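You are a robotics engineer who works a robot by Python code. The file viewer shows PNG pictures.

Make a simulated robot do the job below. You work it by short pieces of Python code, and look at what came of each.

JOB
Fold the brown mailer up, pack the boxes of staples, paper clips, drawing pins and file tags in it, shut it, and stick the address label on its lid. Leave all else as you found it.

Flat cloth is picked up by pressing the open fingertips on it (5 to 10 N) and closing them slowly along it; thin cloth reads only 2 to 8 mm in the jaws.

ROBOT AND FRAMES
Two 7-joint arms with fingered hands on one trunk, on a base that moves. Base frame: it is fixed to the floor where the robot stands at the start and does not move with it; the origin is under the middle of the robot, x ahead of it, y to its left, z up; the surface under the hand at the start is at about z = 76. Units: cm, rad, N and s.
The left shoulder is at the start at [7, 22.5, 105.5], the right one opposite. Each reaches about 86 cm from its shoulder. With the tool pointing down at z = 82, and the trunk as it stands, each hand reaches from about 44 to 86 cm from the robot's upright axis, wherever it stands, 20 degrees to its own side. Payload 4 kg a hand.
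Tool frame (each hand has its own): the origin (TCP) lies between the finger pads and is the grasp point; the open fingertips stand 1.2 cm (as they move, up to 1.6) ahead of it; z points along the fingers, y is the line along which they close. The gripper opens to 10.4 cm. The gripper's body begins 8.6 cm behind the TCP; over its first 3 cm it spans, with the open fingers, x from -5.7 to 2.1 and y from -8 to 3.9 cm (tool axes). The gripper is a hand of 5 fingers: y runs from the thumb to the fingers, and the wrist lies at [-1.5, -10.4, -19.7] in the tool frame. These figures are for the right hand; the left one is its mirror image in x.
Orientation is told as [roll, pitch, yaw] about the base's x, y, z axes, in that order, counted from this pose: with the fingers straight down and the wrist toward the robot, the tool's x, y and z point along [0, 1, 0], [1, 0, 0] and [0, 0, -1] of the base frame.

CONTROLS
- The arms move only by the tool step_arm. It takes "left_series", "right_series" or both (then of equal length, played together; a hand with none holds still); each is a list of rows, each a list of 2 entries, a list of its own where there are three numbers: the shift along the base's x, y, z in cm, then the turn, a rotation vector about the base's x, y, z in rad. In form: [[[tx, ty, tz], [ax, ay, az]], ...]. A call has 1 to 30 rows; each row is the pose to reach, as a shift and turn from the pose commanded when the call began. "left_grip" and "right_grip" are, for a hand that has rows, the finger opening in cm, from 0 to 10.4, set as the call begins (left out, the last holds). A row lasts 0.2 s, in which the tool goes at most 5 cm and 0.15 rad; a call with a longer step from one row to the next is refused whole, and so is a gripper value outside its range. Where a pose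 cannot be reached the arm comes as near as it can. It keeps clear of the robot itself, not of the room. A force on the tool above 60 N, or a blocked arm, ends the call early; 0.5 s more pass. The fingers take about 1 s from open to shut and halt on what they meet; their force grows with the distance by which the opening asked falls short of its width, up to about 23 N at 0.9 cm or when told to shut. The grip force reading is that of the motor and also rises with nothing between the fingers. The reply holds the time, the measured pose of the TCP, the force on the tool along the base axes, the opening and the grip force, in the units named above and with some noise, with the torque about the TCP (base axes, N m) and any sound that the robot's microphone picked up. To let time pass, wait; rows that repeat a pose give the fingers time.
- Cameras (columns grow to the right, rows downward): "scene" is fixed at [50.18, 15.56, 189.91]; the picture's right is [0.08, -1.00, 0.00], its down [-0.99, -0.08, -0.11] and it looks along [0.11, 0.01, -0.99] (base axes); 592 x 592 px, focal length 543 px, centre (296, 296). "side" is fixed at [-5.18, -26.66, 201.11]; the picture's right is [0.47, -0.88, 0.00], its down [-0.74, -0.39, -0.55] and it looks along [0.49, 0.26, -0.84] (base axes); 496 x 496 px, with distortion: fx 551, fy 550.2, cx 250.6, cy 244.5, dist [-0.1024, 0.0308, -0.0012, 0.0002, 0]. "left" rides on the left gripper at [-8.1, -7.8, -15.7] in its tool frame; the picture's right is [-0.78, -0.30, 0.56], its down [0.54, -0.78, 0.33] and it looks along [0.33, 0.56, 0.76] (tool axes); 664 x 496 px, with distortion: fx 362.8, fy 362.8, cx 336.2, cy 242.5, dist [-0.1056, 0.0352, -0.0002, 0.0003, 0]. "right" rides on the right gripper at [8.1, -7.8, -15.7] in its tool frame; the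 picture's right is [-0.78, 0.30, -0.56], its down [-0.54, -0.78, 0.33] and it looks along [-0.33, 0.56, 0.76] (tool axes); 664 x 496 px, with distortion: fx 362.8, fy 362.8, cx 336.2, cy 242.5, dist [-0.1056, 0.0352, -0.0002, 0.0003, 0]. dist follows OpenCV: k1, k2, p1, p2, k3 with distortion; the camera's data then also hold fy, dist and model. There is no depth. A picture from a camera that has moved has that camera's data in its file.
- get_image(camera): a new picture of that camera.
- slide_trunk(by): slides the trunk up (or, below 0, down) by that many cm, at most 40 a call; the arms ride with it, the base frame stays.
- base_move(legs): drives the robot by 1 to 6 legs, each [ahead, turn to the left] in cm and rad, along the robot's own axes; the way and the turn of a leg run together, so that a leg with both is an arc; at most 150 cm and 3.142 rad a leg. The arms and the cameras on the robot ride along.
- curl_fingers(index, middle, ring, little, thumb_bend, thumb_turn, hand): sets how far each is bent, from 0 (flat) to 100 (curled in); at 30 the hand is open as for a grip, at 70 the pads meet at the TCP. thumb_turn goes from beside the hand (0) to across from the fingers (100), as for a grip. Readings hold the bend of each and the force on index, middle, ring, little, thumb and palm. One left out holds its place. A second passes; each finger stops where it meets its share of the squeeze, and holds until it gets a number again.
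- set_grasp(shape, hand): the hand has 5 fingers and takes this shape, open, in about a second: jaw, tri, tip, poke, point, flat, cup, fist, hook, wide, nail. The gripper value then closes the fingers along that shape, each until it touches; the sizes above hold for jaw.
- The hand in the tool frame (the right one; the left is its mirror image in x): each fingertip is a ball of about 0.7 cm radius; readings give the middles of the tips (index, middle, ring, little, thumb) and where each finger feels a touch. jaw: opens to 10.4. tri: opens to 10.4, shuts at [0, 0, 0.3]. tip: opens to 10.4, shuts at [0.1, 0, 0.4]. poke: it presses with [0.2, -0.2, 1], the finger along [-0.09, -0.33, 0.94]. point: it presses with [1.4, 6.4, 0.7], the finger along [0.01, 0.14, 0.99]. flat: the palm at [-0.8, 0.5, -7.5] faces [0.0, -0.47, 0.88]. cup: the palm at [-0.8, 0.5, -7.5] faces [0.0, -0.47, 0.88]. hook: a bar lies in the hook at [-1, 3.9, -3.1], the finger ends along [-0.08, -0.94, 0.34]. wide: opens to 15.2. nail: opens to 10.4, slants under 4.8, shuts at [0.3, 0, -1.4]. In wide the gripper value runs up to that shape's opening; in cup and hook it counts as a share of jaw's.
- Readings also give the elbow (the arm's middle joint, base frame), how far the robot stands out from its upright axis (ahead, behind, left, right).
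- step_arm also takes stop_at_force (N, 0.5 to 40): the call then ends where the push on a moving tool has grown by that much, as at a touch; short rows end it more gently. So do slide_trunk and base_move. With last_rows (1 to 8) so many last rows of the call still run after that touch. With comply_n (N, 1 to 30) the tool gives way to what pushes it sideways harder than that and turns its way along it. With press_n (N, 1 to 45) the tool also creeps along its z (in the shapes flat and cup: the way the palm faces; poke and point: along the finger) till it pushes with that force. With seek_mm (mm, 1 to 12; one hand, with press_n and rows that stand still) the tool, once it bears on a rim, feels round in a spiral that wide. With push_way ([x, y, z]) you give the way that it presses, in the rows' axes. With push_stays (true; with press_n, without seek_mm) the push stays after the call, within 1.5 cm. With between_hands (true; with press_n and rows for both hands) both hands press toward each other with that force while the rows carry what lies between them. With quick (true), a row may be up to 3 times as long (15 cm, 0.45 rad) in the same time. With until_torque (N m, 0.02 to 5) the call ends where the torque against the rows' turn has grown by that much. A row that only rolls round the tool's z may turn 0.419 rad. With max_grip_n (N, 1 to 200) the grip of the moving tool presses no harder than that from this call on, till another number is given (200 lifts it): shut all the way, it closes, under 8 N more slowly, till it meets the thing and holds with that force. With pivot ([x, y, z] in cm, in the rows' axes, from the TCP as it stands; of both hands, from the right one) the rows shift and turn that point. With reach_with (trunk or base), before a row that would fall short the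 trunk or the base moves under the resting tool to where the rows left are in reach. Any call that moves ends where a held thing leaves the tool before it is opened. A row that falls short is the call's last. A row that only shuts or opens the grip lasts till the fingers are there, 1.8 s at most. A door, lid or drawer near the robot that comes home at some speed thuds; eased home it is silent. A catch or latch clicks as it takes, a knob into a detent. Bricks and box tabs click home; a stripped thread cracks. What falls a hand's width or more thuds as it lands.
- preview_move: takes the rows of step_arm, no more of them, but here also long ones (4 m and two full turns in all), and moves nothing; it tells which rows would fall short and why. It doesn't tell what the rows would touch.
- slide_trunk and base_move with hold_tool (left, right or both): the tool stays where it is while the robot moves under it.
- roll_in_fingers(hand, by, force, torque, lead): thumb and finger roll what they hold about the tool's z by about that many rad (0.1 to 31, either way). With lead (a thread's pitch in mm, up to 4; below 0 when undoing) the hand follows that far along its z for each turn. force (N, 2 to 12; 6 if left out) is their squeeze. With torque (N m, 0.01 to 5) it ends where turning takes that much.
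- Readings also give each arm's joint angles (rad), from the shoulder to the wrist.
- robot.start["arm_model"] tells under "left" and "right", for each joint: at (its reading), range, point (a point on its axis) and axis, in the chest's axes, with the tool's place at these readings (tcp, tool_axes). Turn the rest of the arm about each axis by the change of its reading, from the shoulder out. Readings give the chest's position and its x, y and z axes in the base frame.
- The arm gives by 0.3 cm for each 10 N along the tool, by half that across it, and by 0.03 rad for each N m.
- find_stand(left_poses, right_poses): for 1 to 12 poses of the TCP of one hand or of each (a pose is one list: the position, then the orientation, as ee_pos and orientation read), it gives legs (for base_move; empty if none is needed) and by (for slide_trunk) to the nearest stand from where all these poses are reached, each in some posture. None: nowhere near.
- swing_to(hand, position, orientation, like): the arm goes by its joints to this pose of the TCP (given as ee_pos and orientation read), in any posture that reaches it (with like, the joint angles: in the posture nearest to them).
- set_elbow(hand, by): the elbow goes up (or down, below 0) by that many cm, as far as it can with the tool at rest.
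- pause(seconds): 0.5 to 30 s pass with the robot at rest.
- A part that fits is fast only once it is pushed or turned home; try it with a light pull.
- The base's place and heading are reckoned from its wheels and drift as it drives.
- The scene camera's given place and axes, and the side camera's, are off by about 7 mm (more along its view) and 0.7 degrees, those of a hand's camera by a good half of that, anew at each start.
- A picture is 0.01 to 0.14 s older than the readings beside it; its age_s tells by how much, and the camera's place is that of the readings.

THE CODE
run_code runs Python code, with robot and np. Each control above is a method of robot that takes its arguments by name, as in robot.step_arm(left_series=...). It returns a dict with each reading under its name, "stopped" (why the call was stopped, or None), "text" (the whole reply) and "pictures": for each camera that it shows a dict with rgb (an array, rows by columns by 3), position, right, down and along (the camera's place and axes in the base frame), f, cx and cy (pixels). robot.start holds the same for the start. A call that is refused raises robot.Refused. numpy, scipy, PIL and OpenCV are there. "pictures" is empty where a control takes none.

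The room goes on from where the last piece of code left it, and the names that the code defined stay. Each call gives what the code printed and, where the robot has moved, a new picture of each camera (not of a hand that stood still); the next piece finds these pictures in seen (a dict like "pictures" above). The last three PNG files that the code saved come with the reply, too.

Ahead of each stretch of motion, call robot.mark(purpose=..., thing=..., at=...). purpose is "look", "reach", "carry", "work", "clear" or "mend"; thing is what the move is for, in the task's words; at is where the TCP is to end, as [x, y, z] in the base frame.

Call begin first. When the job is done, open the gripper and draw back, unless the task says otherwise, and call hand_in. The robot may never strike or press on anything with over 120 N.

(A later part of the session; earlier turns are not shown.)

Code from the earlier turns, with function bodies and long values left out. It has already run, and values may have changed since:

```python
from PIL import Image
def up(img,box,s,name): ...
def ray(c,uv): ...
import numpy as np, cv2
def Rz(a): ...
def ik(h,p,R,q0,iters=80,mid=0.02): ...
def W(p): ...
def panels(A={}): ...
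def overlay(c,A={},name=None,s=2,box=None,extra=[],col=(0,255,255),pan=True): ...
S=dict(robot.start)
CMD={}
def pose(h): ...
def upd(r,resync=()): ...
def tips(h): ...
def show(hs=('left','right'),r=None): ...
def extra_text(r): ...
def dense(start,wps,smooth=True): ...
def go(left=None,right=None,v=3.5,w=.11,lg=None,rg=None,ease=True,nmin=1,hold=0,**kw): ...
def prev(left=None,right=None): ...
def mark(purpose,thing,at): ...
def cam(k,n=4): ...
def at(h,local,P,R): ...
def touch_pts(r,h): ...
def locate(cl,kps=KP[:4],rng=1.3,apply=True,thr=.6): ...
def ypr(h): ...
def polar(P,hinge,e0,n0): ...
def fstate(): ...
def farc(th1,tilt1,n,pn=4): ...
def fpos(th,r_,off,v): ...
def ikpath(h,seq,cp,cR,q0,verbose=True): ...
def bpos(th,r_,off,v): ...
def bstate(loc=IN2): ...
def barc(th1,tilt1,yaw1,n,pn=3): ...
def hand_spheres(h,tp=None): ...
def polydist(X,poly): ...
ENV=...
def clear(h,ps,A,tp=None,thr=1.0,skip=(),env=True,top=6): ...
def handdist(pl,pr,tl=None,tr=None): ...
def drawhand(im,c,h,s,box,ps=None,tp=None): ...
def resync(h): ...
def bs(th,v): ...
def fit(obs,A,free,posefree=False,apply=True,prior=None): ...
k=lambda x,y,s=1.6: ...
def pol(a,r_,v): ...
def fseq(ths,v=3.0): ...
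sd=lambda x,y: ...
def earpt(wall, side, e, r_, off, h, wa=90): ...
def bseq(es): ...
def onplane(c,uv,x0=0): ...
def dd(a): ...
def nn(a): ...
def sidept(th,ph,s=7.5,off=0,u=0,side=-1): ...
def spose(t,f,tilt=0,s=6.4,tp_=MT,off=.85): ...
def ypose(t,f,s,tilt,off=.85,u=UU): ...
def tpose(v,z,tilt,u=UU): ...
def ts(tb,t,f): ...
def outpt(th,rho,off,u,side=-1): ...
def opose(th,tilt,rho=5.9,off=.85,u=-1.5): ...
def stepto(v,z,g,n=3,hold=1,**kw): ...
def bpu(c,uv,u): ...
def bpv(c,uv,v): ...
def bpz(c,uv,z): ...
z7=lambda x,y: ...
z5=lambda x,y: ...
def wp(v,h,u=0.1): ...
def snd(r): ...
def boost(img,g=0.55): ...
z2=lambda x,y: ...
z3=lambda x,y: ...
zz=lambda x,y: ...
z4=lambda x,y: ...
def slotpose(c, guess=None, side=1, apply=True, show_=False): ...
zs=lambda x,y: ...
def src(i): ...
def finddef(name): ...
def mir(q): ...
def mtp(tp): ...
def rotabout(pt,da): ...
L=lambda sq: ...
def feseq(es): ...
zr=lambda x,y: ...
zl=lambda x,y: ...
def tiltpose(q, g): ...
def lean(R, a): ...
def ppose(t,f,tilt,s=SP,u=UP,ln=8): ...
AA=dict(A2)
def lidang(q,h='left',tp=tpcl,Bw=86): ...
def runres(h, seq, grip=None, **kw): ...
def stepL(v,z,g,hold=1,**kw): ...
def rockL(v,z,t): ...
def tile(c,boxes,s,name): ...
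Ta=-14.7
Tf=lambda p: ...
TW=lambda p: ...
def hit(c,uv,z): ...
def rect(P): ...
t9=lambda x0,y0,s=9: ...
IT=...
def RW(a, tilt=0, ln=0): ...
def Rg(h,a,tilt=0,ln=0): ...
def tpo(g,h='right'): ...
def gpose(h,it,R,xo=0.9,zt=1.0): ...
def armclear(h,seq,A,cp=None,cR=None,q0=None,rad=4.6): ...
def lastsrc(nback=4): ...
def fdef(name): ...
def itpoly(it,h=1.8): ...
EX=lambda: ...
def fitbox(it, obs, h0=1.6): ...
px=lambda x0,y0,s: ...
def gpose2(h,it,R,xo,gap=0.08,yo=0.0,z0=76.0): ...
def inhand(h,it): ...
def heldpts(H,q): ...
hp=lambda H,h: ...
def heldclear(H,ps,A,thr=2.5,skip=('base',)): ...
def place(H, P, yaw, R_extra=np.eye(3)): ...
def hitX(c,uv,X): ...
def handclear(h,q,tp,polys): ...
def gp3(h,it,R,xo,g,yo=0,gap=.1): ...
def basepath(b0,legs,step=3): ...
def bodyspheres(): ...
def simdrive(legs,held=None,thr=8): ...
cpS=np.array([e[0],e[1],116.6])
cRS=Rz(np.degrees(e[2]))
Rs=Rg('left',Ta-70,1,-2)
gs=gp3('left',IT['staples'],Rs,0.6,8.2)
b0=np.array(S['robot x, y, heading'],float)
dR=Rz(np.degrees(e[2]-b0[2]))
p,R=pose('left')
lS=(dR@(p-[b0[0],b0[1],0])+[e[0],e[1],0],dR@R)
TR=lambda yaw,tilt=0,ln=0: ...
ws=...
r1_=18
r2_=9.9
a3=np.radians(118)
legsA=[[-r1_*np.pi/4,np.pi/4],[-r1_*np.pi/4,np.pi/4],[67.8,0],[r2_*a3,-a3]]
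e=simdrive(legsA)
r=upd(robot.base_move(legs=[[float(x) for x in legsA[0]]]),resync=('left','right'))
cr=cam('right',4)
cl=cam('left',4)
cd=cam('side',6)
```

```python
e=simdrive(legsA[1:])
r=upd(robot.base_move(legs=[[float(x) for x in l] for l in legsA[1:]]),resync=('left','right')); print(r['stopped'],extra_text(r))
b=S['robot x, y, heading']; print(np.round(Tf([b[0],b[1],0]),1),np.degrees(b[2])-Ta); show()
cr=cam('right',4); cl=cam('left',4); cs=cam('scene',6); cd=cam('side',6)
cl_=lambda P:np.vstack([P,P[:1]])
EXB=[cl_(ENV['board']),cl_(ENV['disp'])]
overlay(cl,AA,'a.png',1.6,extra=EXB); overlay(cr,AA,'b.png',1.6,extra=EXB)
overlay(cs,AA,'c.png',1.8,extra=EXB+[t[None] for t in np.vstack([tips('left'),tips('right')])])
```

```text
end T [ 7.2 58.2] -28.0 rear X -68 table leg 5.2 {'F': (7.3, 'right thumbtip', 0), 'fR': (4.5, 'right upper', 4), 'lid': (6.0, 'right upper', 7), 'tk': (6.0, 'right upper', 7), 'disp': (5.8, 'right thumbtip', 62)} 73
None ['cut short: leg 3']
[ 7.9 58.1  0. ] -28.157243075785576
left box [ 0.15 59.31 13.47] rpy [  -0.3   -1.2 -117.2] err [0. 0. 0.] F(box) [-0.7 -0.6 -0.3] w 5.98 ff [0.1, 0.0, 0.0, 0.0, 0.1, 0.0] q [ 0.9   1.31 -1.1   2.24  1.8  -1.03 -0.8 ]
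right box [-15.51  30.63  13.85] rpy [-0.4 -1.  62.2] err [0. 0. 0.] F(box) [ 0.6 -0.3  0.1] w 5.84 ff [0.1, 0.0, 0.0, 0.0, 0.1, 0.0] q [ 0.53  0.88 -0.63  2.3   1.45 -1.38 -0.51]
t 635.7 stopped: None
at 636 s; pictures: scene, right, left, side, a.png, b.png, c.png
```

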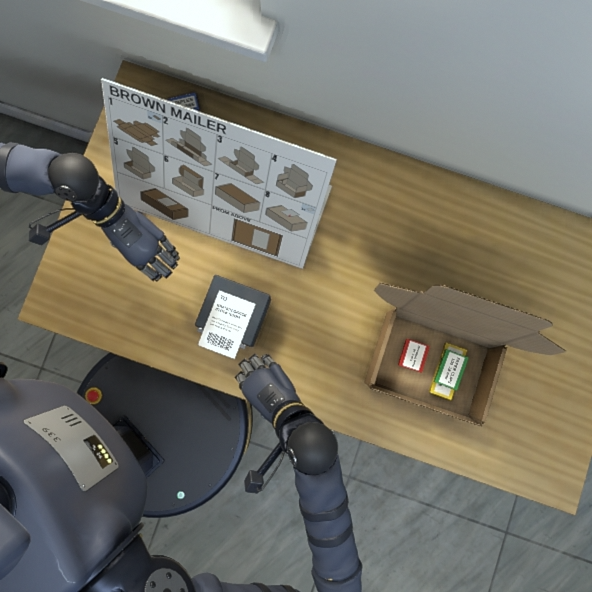

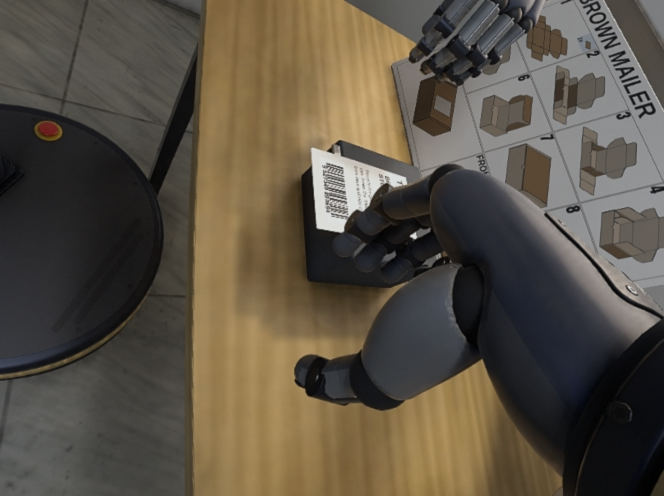

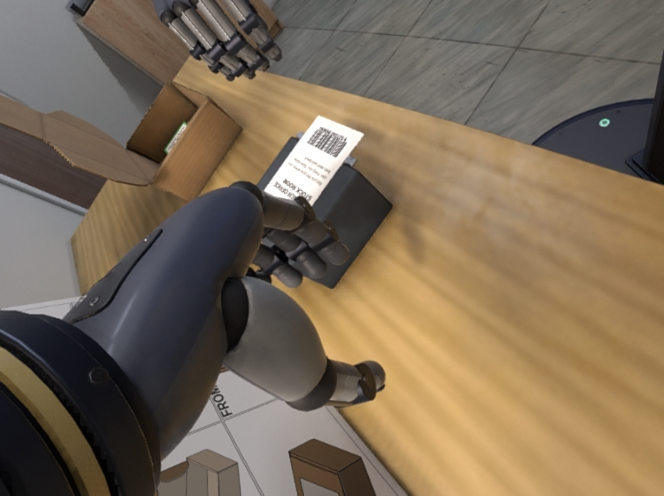

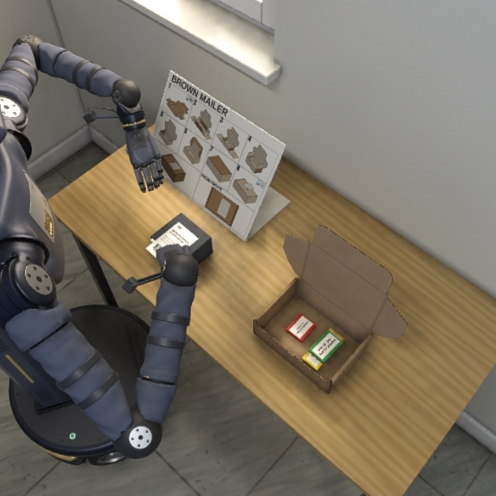

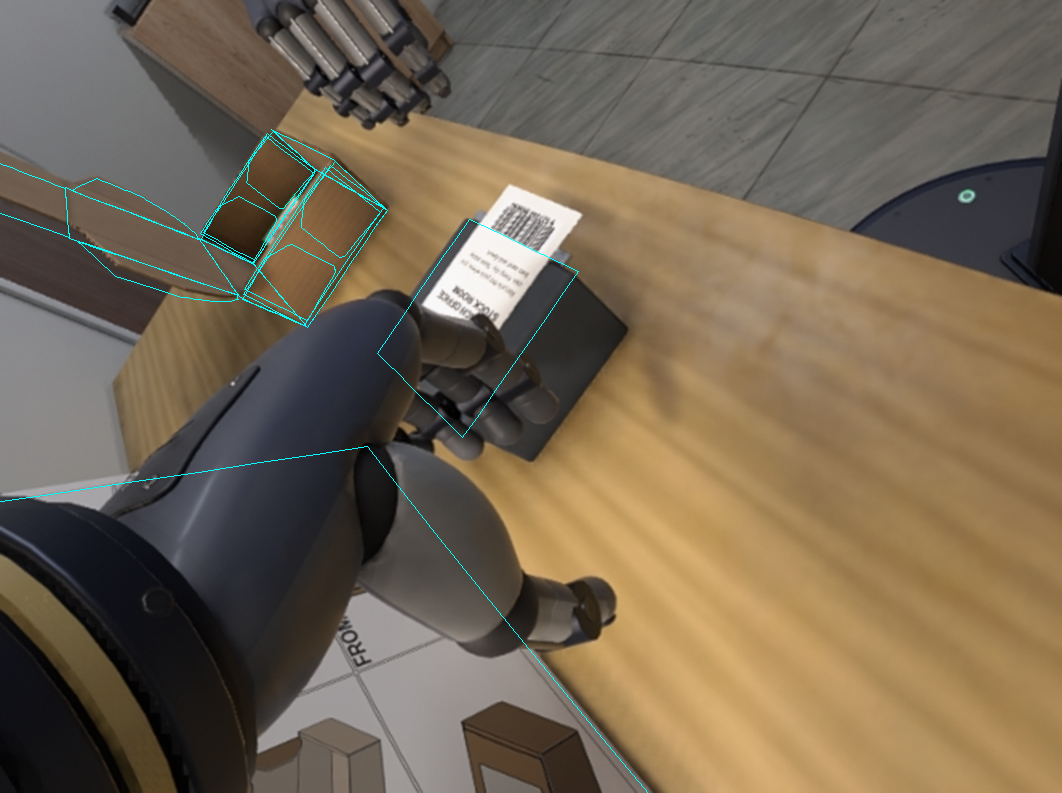

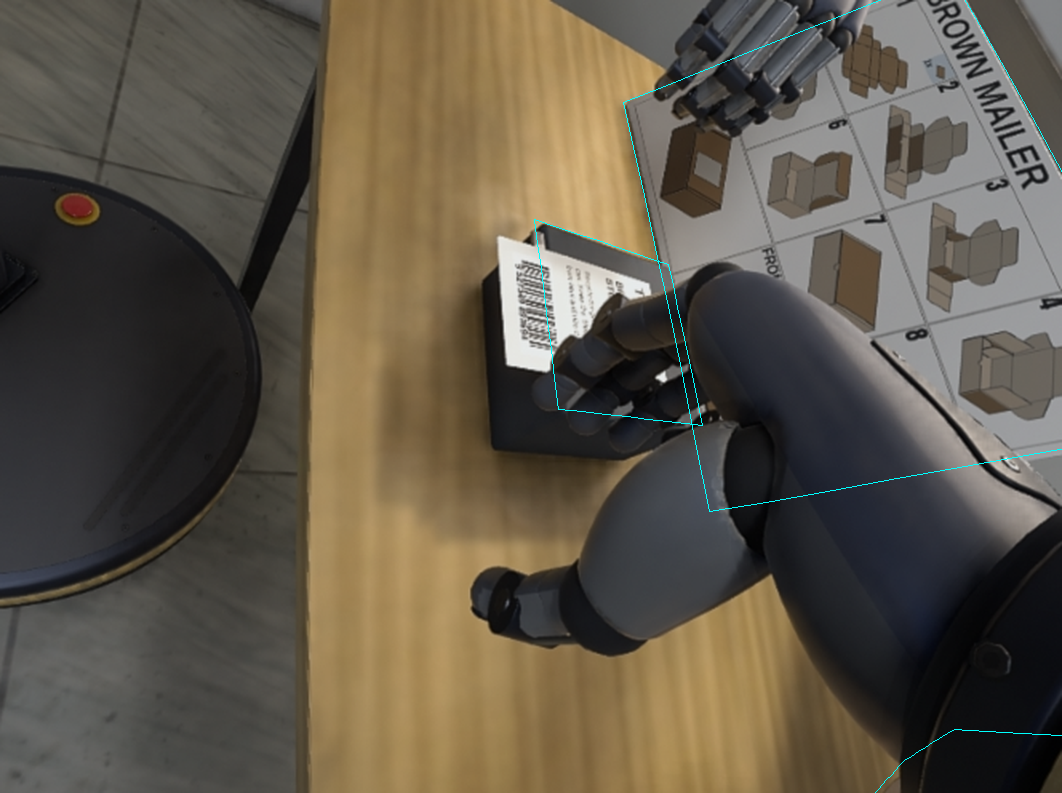

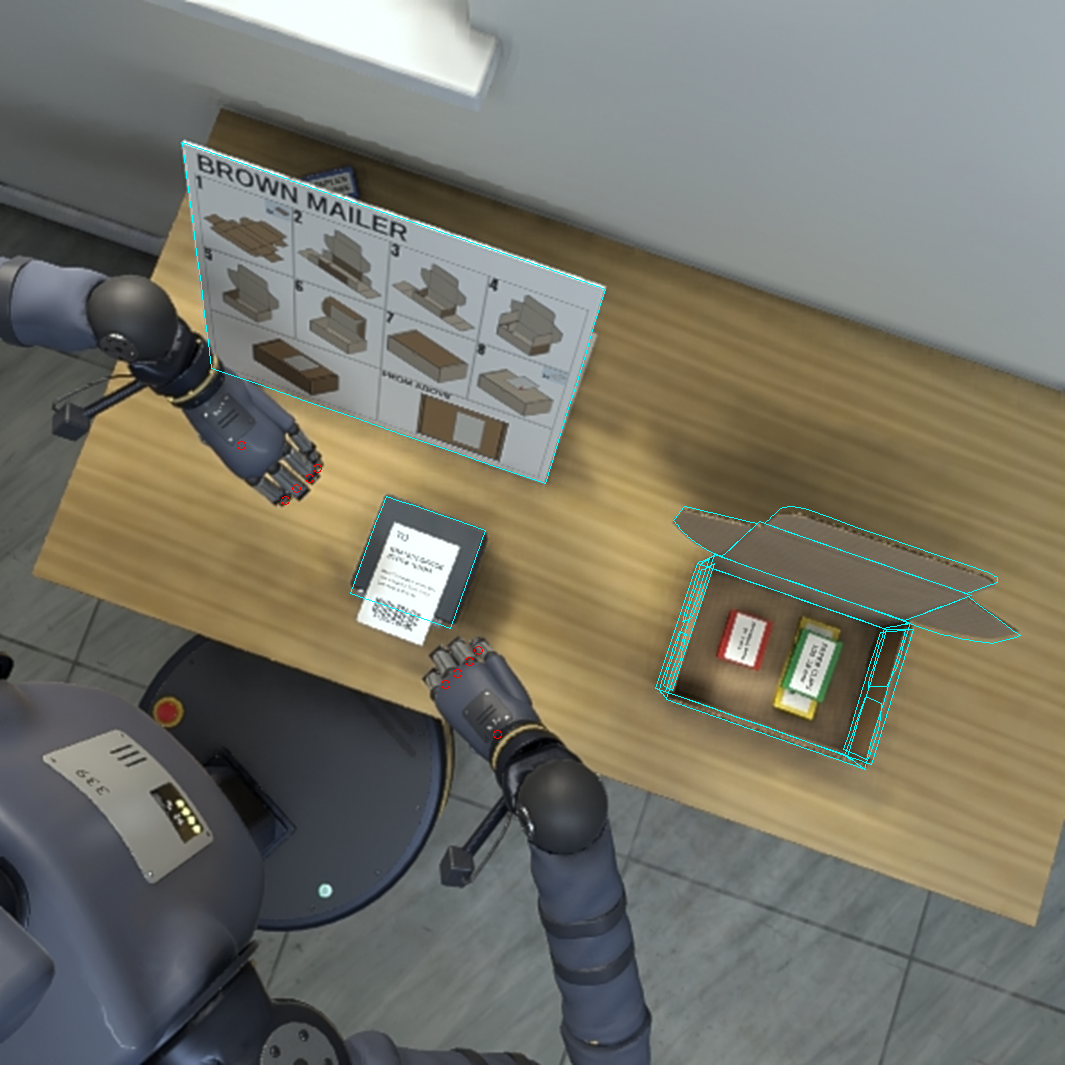

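```python
print([l for l in r['text'].split('\n') if not l.startswith(('left_','right_'))])
LBc=dict(l=cl,r=cr,s=cs,d=cd)
ws=[(TW([49,72,90]),TR(-108)),(TW([56,83,88]),TR(-95)),(TW([68,85,85]),TR(-85)),(TW([79,80,82.5]),TR(-78))]
armclear('left',ws,AA); clear('left',dense(CMD['left'],ws)[::3],AA,tp=tpo(8.2,'left'),thr=5,skip=('table',))
prev(left=ws);
up(boost(cl['rgb'],.9),(240,100,400,260),6,'a.png'); up(boost(cr['rgb'],.7),(290,120,430,300),6,'b.png')
```

```text
['time_s: 635.7', 'trunk travel left (down, up): [-66.1, 27.9]', 'robot x, y, heading: [26.06, 52.72, -0.748]', 'stands out: [42.0, 27.0, 61.1, 54.9]', 'chest position: [26.12, 52.51, 116.79]', 'chest axes: [[0.7335, -0.6797, 0.0001], [0.6797, 0.7335, -0.0003], [0.0001, 0.0003, 1.0]]', 'cut short: leg 3']
[ 1. 72. 14.] err 0.0 mar 0.24 j4 reach 30.5 elb [-11. 105.  45.] board 18.0
[ 8. 83. 12.] err 0.0 mar 0.54 j5 reach 39.5 elb [-15. 106.  46.] board 20.7
[20. 85.  9.] err 0.0 mar 0.52 j5 reach 50.0 elb [ -7. 103.  40.] sill 11.8
[31. 80.  6.] err 0.0 mar 0.73 j5 reach 57.7 elb [ 0. 96. 34.] sill 2.8
left [(3.1, 'wrist', 'sill', '@170'), (3.9, 'ring', 'board', '@109'), (4.0, 'middle', 'board', '@118'), (4.0, 'ringtip', 'board', '@110'), (4.1, 'littletip', 'board', '@101'), (4.2, 'middletip', 'board', '@113'), (4.4, 'index', 'board', '@122'), (4.4, 'little', 'board', '@106'), (4.5, 'indextip', 'board', '@116')]
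preview: every row is in reach
left fingertips at the last pose, as now bent (base frame): [[99.5, 52.1, 82.0], [101.2, 52.0, 82.0], [102.9, 51.9, 82.3], [104.3, 51.6, 83.6], [100.5, 59.6, 82.1]]
at 636 s; pictures: scene, side, a.png, b.png
```

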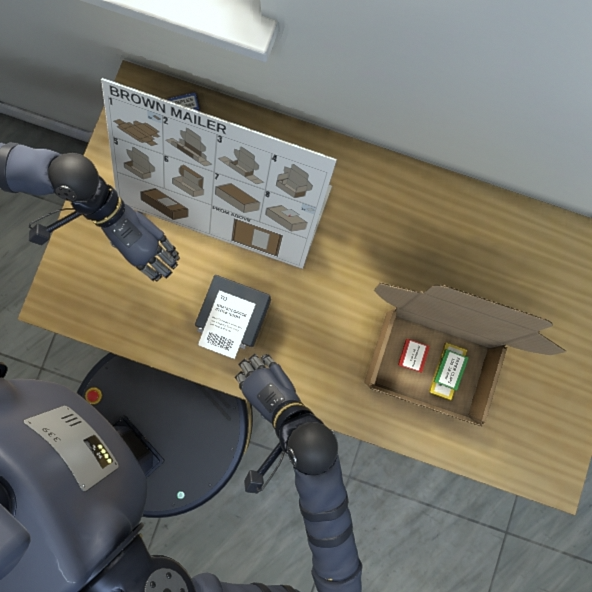

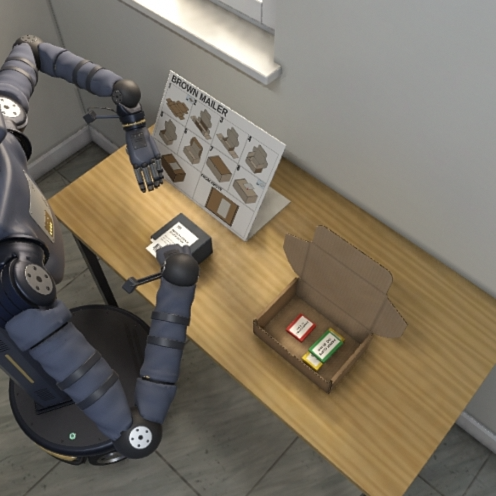

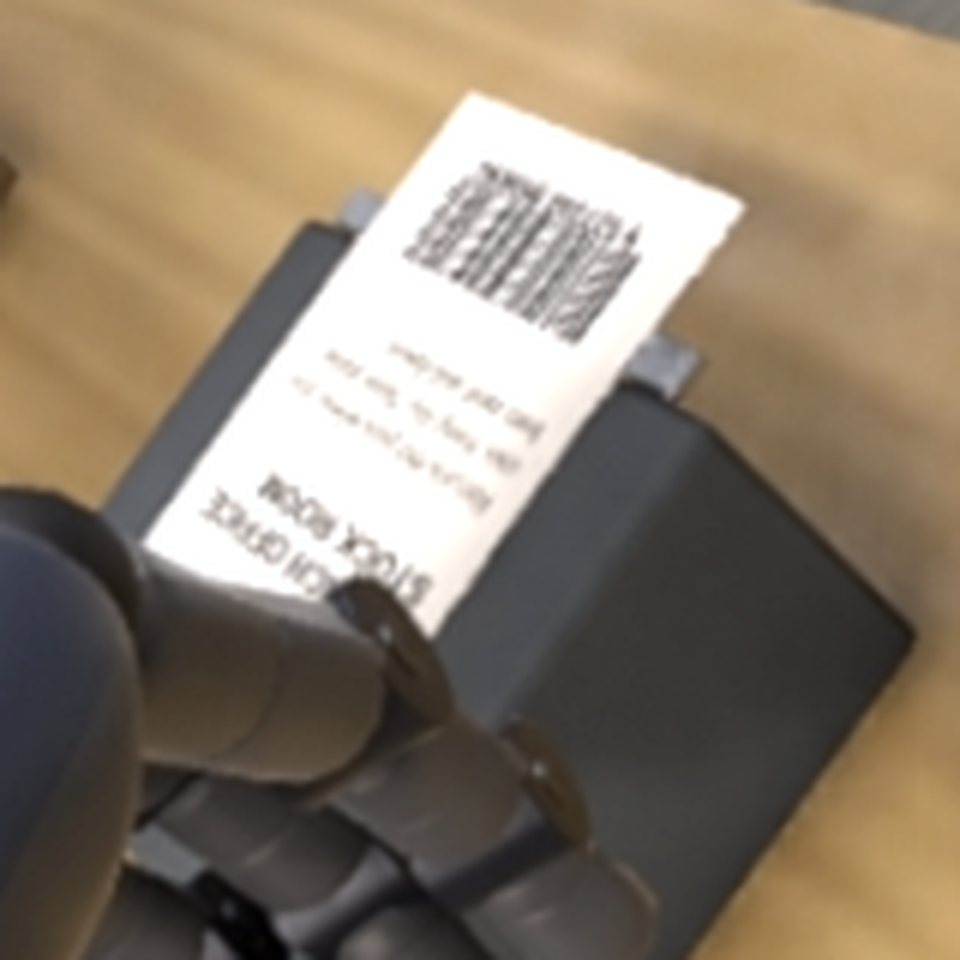

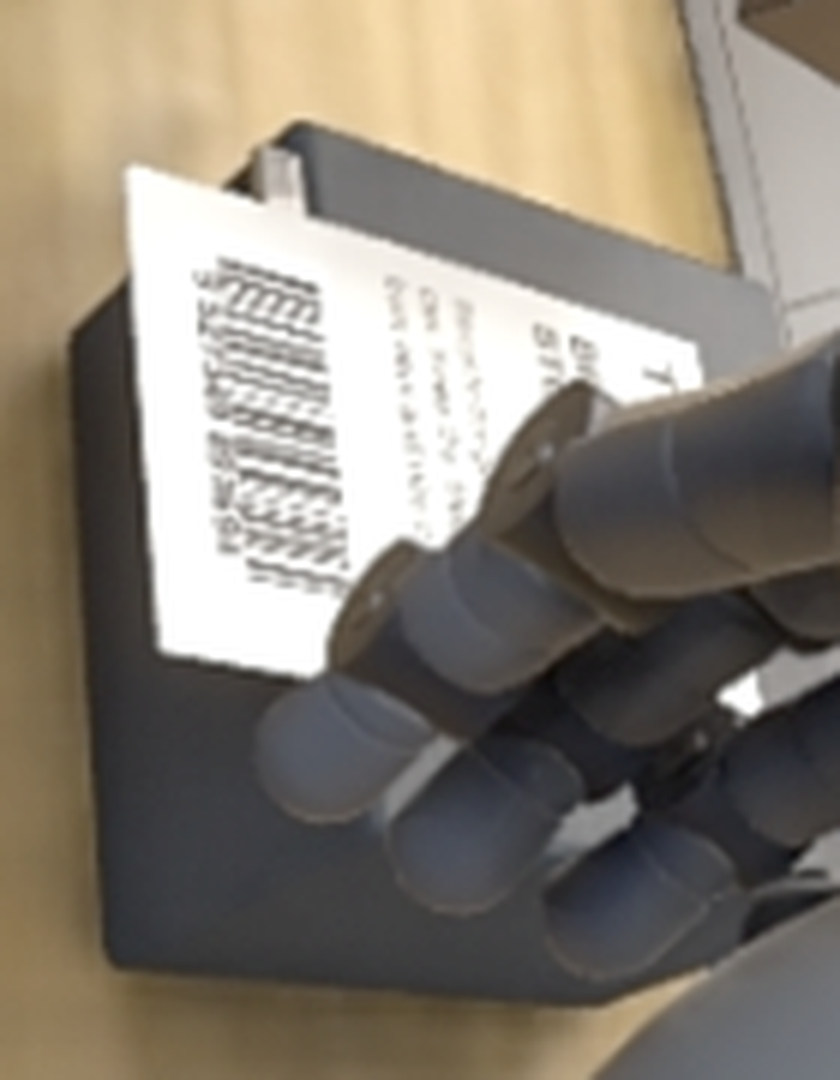

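```python
ws=[(TW([49,72,90]),TR(-108)),(TW([56,83,88]),TR(-95)),(TW([68,85.5,84.5]),TR(-85)),(TW([78.5,80.5,81.5]),TR(-78))]
mark('reach','box of staples',gs[0])
r=go(left=ws,lg=8.2,v=3.4); show(('left',))
cl=cam('left',8); cs=cam('scene',6); cd=cam('side',6)
overlay(cl,AA,'a.png',1.6,extra=EXB+[itpoly(IT['staples'],1.1),np.array([TW([90,40,76]),TW([90,84,76])])],pan=False)
overlay(cs,AA,'c.png',4,(20,0,260,200),extra=EXB+[t[None] for t in tips('left')]+[np.array([cl['position']])])
```

```text
> ["left joints allow a turn about the tool's z of: [0.698, -0.698]"]
left box [30.31 80.41  5.15] rpy [  0.1  -0.1 -78. ] err [ 0.08 -0.25 -0.07] F(box) [-0.6 -0.2 -0.2] w 8.25 ff [0.1, 0.0, 0.0, 0.0, 0.0, 0.0] q [ 0.98  1.24 -1.24  1.03  2.2  -1.06 -1.38]
t 639.9 stopped: None
at 640 s; pictures: scene, left, side, a.png, c.png
```

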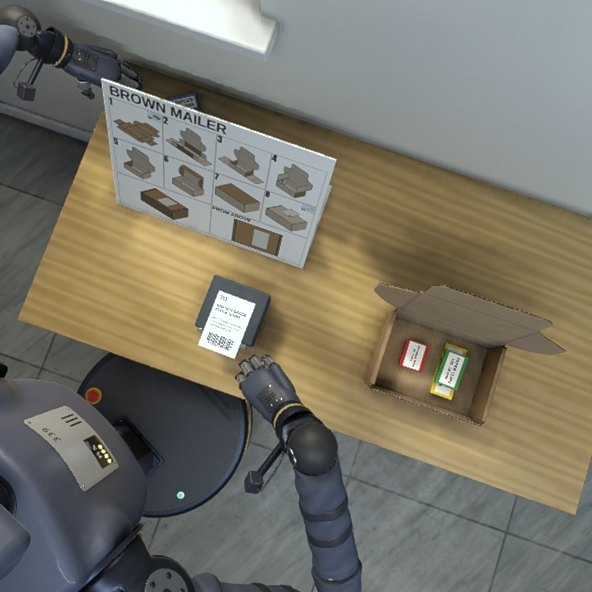

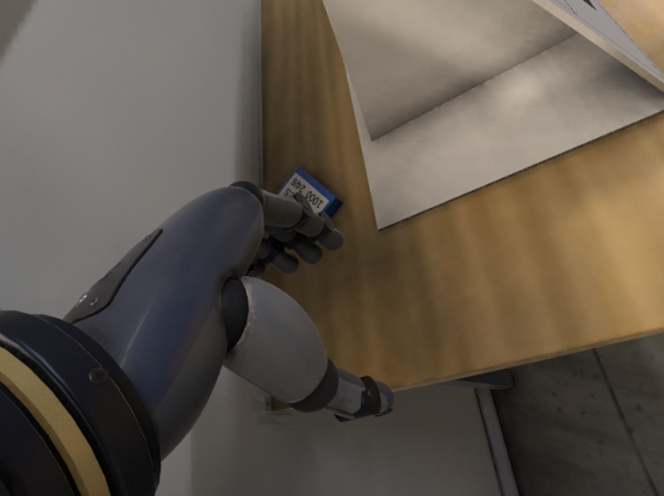

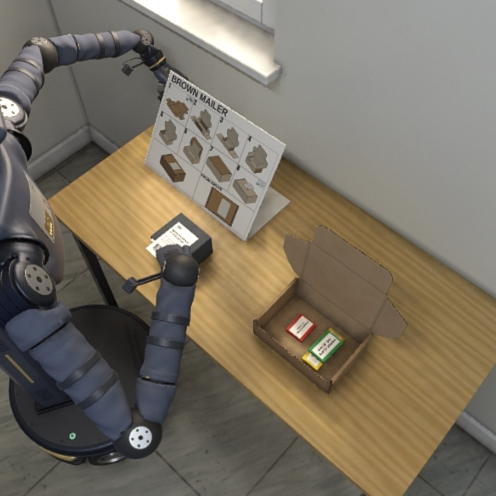

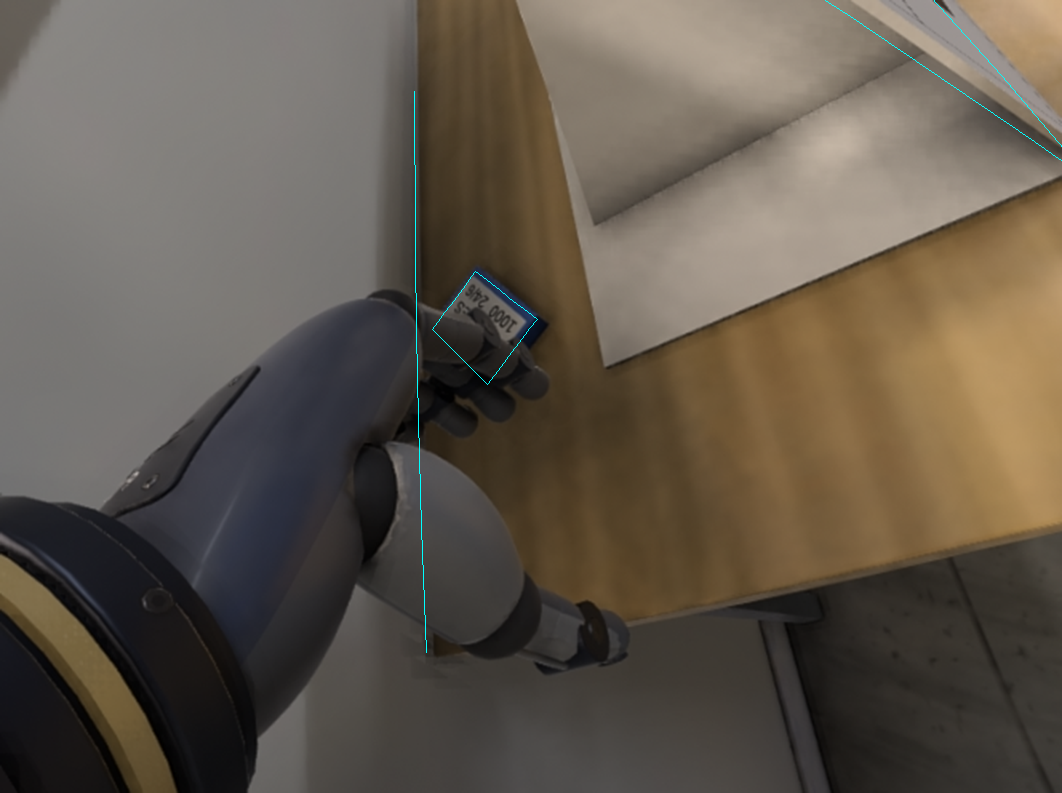

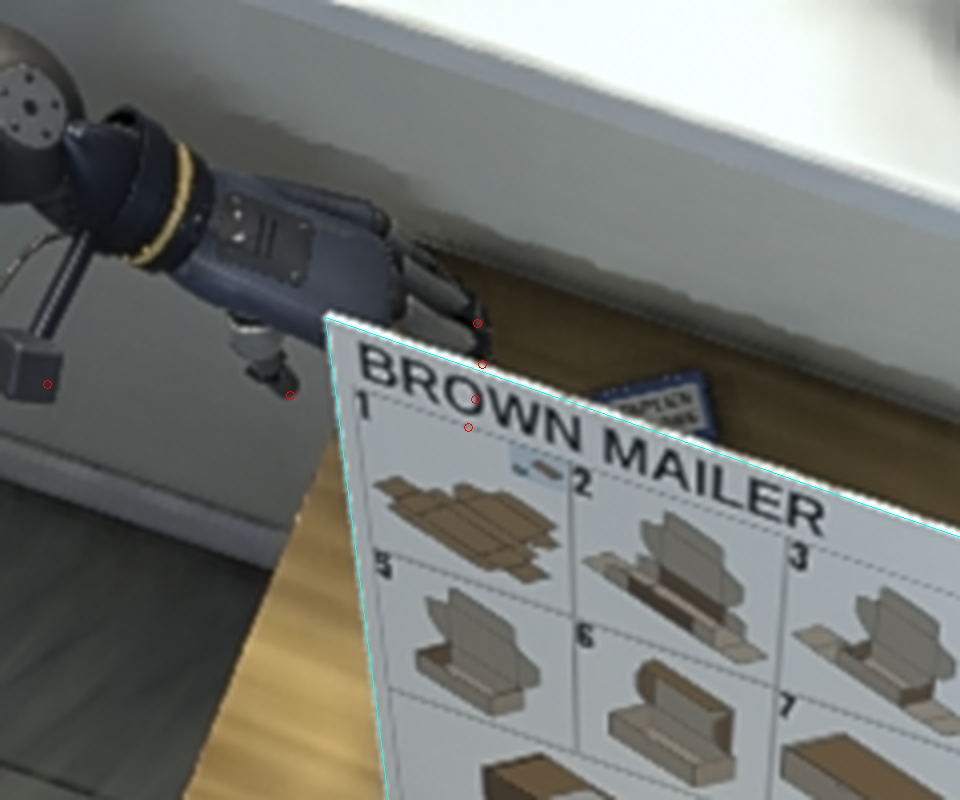

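```python
for nm,p,z in [('wedge back',(595,224),76.3),('wedge front',(920,53),76.3),('plate corner',(605,367),76.3),('plate edge',(1060,176),76.3),('table end',(800,585),76),('table far',(418,150),76),('gap',(405,150),76),('table corner',(432,656),76)]:
    print(nm,np.round(Tf(hit(cl,np.array(p)/1.6,z)),1))
def hitY(c,uv,Y):
    d=ray(c,np.array(uv,float))@Rz(Ta); o=Tf(c['position']); return o+d*(Y-o[1])/d[1]
Yw=Tf(hit(cl,np.array((595,224))/1.6,76.3))[1]
print('wedge back edge',np.round(hitY(cl,np.array((517,0))/1.6,Yw),1))
Yb=Tf(hit(cl,np.array((1060,176))/1.6,76.3))[1]
print('board edge back',[np.round(hitY(cl,np.array(p)/1.6,Yb),1) for p in[(845,0),(1060,150)]],'front',[np.round(hitY(cl,np.array(p)/1.6,Yb),1) for p in[(880,0),(1060,135)]],np.round(Tf(cl['position']),1))
up(boost(cl['rgb'],.6),(260,150,360,250),10,'a.png'); up(boost(cl['rgb'],.8),(500,0,664,130),6,'b.png')
```

```text
wedge back [76.8 64.8 76.3]
wedge front [60.6 64.9 76.3]
plate corner [77.9 73.2 76.3]
plate edge [59.6 73.3 76.3]
table end [72.4 84.3 76. ]
table far [89.7 48.  76. ]
gap [91.1 46.9 76. ]
table corner [89.6 84.2 76. ]
wedge back edge [73.3 64.8 88.2]
board edge back [array([65.3, 73.3, 87.5]), array([59.8, 73.3, 77.8])] front [array([64.6, 73.3, 87. ]), array([59.9, 73.3, 78.6])] [68.8 86.5 98.1]
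at 640 s; pictures: a.png, b.png
```

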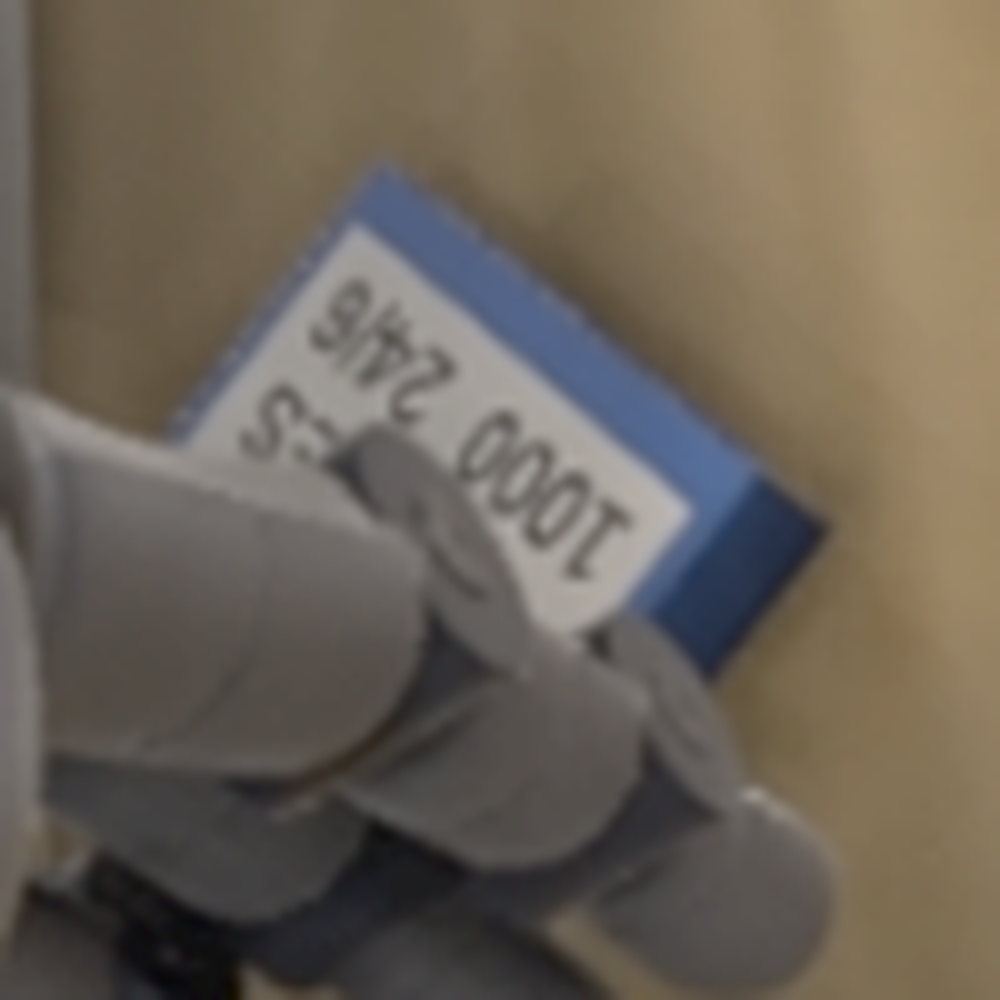

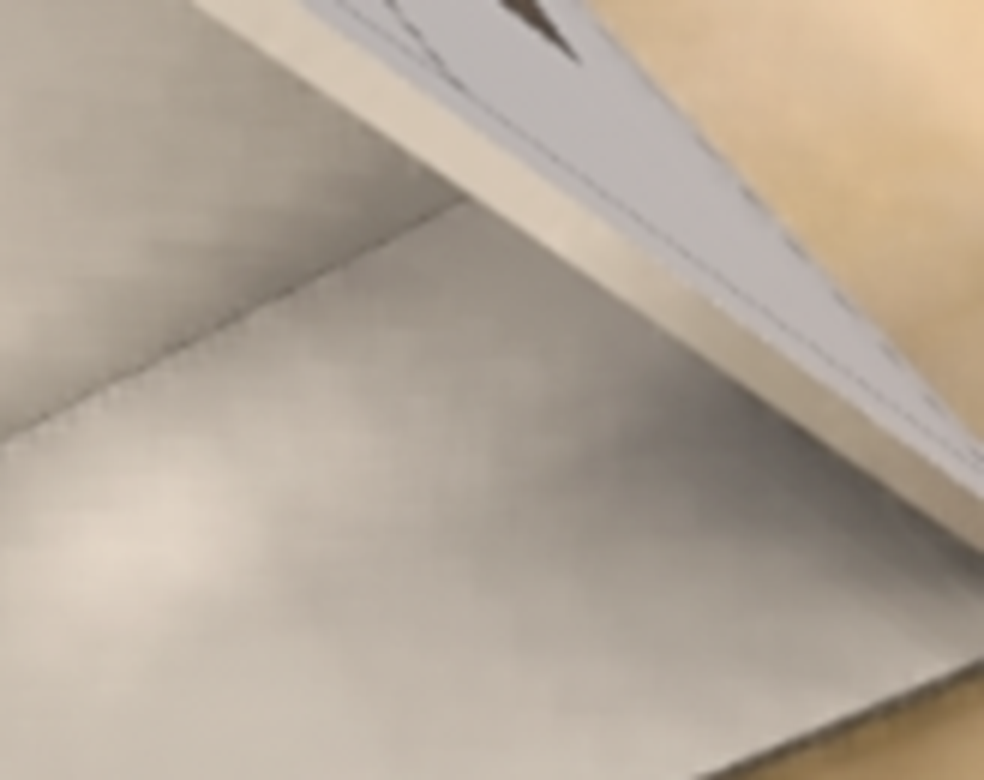

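```python
a=px(260,150,10); c1l=cl
st=fitbox(IT['staples'],[(cl,a(388,155),1),(cl,a(758,472),1),(cl,a(832,526),0)],1.5)
print([np.round(Tf(hit(cl,a(*p),76+st['h'])),2) for p in[(388,155),(170,425),(758,472),(625,612),(355,222),(692,513)]])
b=px(500,0,6); print([np.round(hitY(cl,b(*p),73.3),2) for p in[(190,0),(984,552),(295,0),(984,490)]])
```

```text
T [84.09 67.72] yaw -57.5 w l h [6.37 4.23 1.08] res [-0.   0.   0.1 -0.1 -0.1  0.1]
[array([84.02, 63.9 , 77.08]), array([86.81, 65.58, 77.08]), array([80.61, 69.28, 77.08]), array([82.03, 69.97, 77.08]), array([84.46, 64.45, 77.08]), array([81.27, 69.35, 77.08])]
[array([65.18, 73.3 , 87.4 ]), array([59.71, 73.3 , 77.92]), array([64.59, 73.3 , 86.98]), array([59.83, 73.3 , 78.79])]
at 640 s; pictures: none, as the robot has not moved
```

```python
st['a']=Ta-58.2; IT['staples']=st
ENV['board']=np.array([TW([58.75,31.3,76.2]),TW([58.75,73.3,76.2]),TW([74.05,73.3,102.7]),TW([74.05,31.3,102.7])])
ENV['wedge']=np.array([TW([59,64.8,76.2]),TW([76.8,64.8,76.2]),TW([70.6,64.8,97])])
ENV['wall']=np.array([TW([90.9,-60,60]),TW([90.9,150,60]),TW([90.9,150,160]),TW([90.9,-60,160])])
def contacts(q,g,it):
    X=(q[0]+tpo(g,'left')@q[1].T-it['c'])@Rz(it['a']); d=(q[1][:,1]@Rz(it['a']))[:2]; out=[]
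    for i in(0,1,2,4):
        s=-1 if i==4 else 1; gap=s*X[i,0]-it['w']/2-(.8 if i==4 else .72); out.append((round(gap,1),round(X[i,1]-s*gap*d[1]/d[0],1),round(X[i,2],2)))
    return out
for yaw in(-64,-70,-75):
  for ln in(0,-3):
    for xo,yo in((0.5,0.0),(0.5,.4),(0.9,.4)):
        R=Rg('left',Ta+yaw,1,ln); g=gp3('left',st,R,xo,8.4,yo)
        P={k:ENV[k] for k in('board','wall')}; h0=handclear('left',g,tpo(8.4,'left'),P); h1=handclear('left',(g[0]+[0,0,1.5],R),tpo(8.4,'left'),P)
        print(yaw,ln,xo,yo,'board',h0['board'][0],h1['board'][0],'wall',h0['wall'],[tuple(float(x) for x in c) for c in contacts(g,8.4,st)])
```

```text
-64 0 0.5 0.0 board 0.5 -0.2 wall (0.4, 'little') [(0.9, -1.5, 0.98), (1.1, 0.2, 0.96), (1.3, 1.9, 1.39), (1.1, -0.1, 0.88)]
-64 0 0.5 0.4 board 0.4 -0.4 wall (0.6, 'little') [(0.5, -1.5, 0.98), (0.7, 0.2, 0.96), (0.9, 1.9, 1.39), (1.5, -0.1, 0.88)]
-64 0 0.9 0.4 board 0.1 -0.7 wall (0.9, 'little') [(0.5, -1.9, 0.98), (0.6, -0.2, 0.96), (0.9, 1.5, 1.39), (1.5, -0.5, 0.88)]
-64 -3 0.5 0.0 board 1.0 0.3 wall (0.2, 'little') [(0.9, -1.5, 1.02), (1.1, 0.2, 0.91), (1.3, 1.9, 1.24), (1.1, -0.1, 0.88)]
-64 -3 0.5 0.4 board 0.9 0.1 wall (0.4, 'little') [(0.5, -1.5, 1.02), (0.7, 0.2, 0.91), (0.9, 1.9, 1.24), (1.5, -0.1, 0.88)]
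-64 -3 0.9 0.4 board 0.5 -0.2 wall (0.8, 'little') [(0.5, -1.9, 1.02), (0.6, -0.2, 0.91), (0.9, 1.5, 1.24), (1.5, -0.5, 0.88)]
-70 0 0.5 0.0 board 0.9 0.2 wall (0.7, 'little') [(0.7, -1.9, 0.98), (1.1, -0.2, 0.96), (1.5, 1.5, 1.39), (1.1, 0.3, 0.88)]
-70 0 0.5 0.4 board 0.8 0.1 wall (0.8, 'little') [(0.3, -1.9, 0.98), (0.7, -0.2, 0.96), (1.1, 1.5, 1.39), (1.5, 0.3, 0.88)]
-70 0 0.9 0.4 board 0.5 -0.3 wall (1.2, 'little') [(0.2, -2.3, 0.98), (0.6, -0.6, 0.96), (1.0, 1.1, 1.39), (1.5, -0.1, 0.88)]
-70 -3 0.5 0.0 board 1.5 0.7 wall (0.3, 'little') [(0.7, -1.9, 1.02), (1.1, -0.2, 0.91), (1.5, 1.5, 1.24), (1.1, 0.3, 0.88)]
-70 -3 0.5 0.4 board 1.4 0.6 wall (0.5, 'little') [(0.3, -1.9, 1.02), (0.7, -0.2, 0.91), (1.1, 1.5, 1.24), (1.5, 0.3, 0.88)]
-70 -3 0.9 0.4 board 1.0 0.3 wall (0.8, 'little') [(0.2, -2.3, 1.02), (0.6, -0.6, 0.91), (1.0, 1.1, 1.24), (1.5, -0.1, 0.88)]
-75 0 0.5 0.0 board 1.4 0.7 wall (0.9, 'little') [(0.5, -2.3, 0.98), (1.0, -0.6, 0.96), (1.6, 1.2, 1.39), (1.0, 0.7, 0.88)]
-75 0 0.5 0.4 board 1.4 0.7 wall (1.0, 'little') [(0.1, -2.3, 0.98), (0.6, -0.6, 0.96), (1.2, 1.2, 1.39), (1.4, 0.7, 0.88)]
-75 0 0.9 0.4 board 1.1 0.4 wall (1.4, 'little') [(0.0, -2.7, 0.98), (0.5, -1.0, 0.96), (1.1, 0.8, 1.39), (1.5, 0.3, 0.88)]
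-75 -3 0.5 0.0 board 2.0 1.3 wall (0.4, 'little') [(0.5, -2.3, 1.02), (1.0, -0.6, 0.91), (1.6, 1.2, 1.24), (1.0, 0.7, 0.88)]
-75 -3 0.5 0.4 board 2.0 1.3 wall (0.5, 'little') [(0.1, -2.3, 1.02), (0.6, -0.6, 0.91), (1.2, 1.2, 1.24), (1.4, 0.7, 0.88)]
-75 -3 0.9 0.4 board 1.7 1.0 wall (0.9, 'little') [(0.0, -2.7, 1.02), (0.5, -1.0, 0.91), (1.1, 0.8, 1.24), (1.5, 0.3, 0.88)]
at 640 s; pictures: none, as the robot has not moved
```

```python
Rs=TR(-72,1,-1.5); gs=gp3('left',st,Rs,0.45,8.25,0.05); print(np.round(Tf(gs[0]),2),contacts(gs,8.25,st))
ws=[(TW([81.5,76,79.8]),TR(-80,5)),(TW([83.0,71,78.6]),TR(-78,7,-1)),(gs[0]+[0,0,1.3]+Rz(Ta)@[-.15,.2,0],TR(-76,7,-1.5))]
clear('left',dense(CMD['left'],ws+[gs])[::2],AA,thr=2,skip=('table',)); armclear('left',ws+[gs],AA)
print([np.round((q[0]+np.array(S['left_fingertips'])@q[1].T)[:,2]-76.72,2) for q in ws])
r=go(left=ws,v=1.3,stop_at_force=3); show(('left',))
cl=cam('left',8); cs=cam('scene',8)
overlay(cl,AA,'a.png',3,(180,120,520,450),extra=[itpoly(st,1.08),np.array([TW([89.7,40,76]),TW([89.7,84,76])])],pan=False)
overlay(cs,AA,'c.png',5,(50,0,250,160),extra=[cl_(ENV['board'])]+[t[None] for t in tips('left')]+[np.array([cl['position']])])
```

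```text
[83.66 67.64 77.3 ] [(np.float64(0.5), np.float64(-2.0), np.float64(1.0)), (np.float64(0.9), np.float64(-0.3), np.float64(0.93)), (np.float64(1.4), np.float64(1.4), np.float64(1.31)), (np.float64(1.0), np.float64(0.5), np.float64(0.88))]
left [(0.5, 'little', 'wall', '@88'), (0.6, 'littletip', 'wall', '@88'), (0.7, 'palm', 'wall', '@88'), (1.3, 'camera', 'board', '@88'), (1.6, 'ring', 'wall', '@88'), (1.9, 'ringtip', 'wall', '@88')]
[33. 76.  4.] err 0.0 mar 0.76 j4 reach 60.6 elb [ 3. 92. 30.] sill 3.3
[35. 71.  2.] err 0.0 mar 0.67 j4 reach 61.5 elb [ 4. 88. 27.] wall 4.2
[35. 68.  2.] err 0.0 mar 0.69 j4 reach 61.3 elb [ 4. 86. 27.] wall 3.9
[35. 68.  1.] err 0.0 mar 0.72 j4 reach 61.0 elb [ 4. 86. 26.] board 2.9
[array([3.11, 3.04, 3.44, 5.07, 2.31]), array([2.08, 1.98, 2.36, 3.96, 0.94]), array([2.08, 1.97, 2.33, 3.92, 0.94])]
  > ["left joints allow a turn about the tool's z of: [0.175, -0.524]"]
left box [35.24 68.01  2.34] rpy [ -1.7  -6.9 -75.8] err [-0.05 -0.01  0.02] F(box) [ 0.2 -0.7  0.2] w 8.25 ff [0.1, 0.1, 0.0, 0.0, 0.0, 0.1] q [ 1.05  0.9  -1.23  0.73  2.21 -1.02 -1.37]
t 646.0 stopped: None
at 646 s; pictures: scene, left, side, a.png, c.png
```

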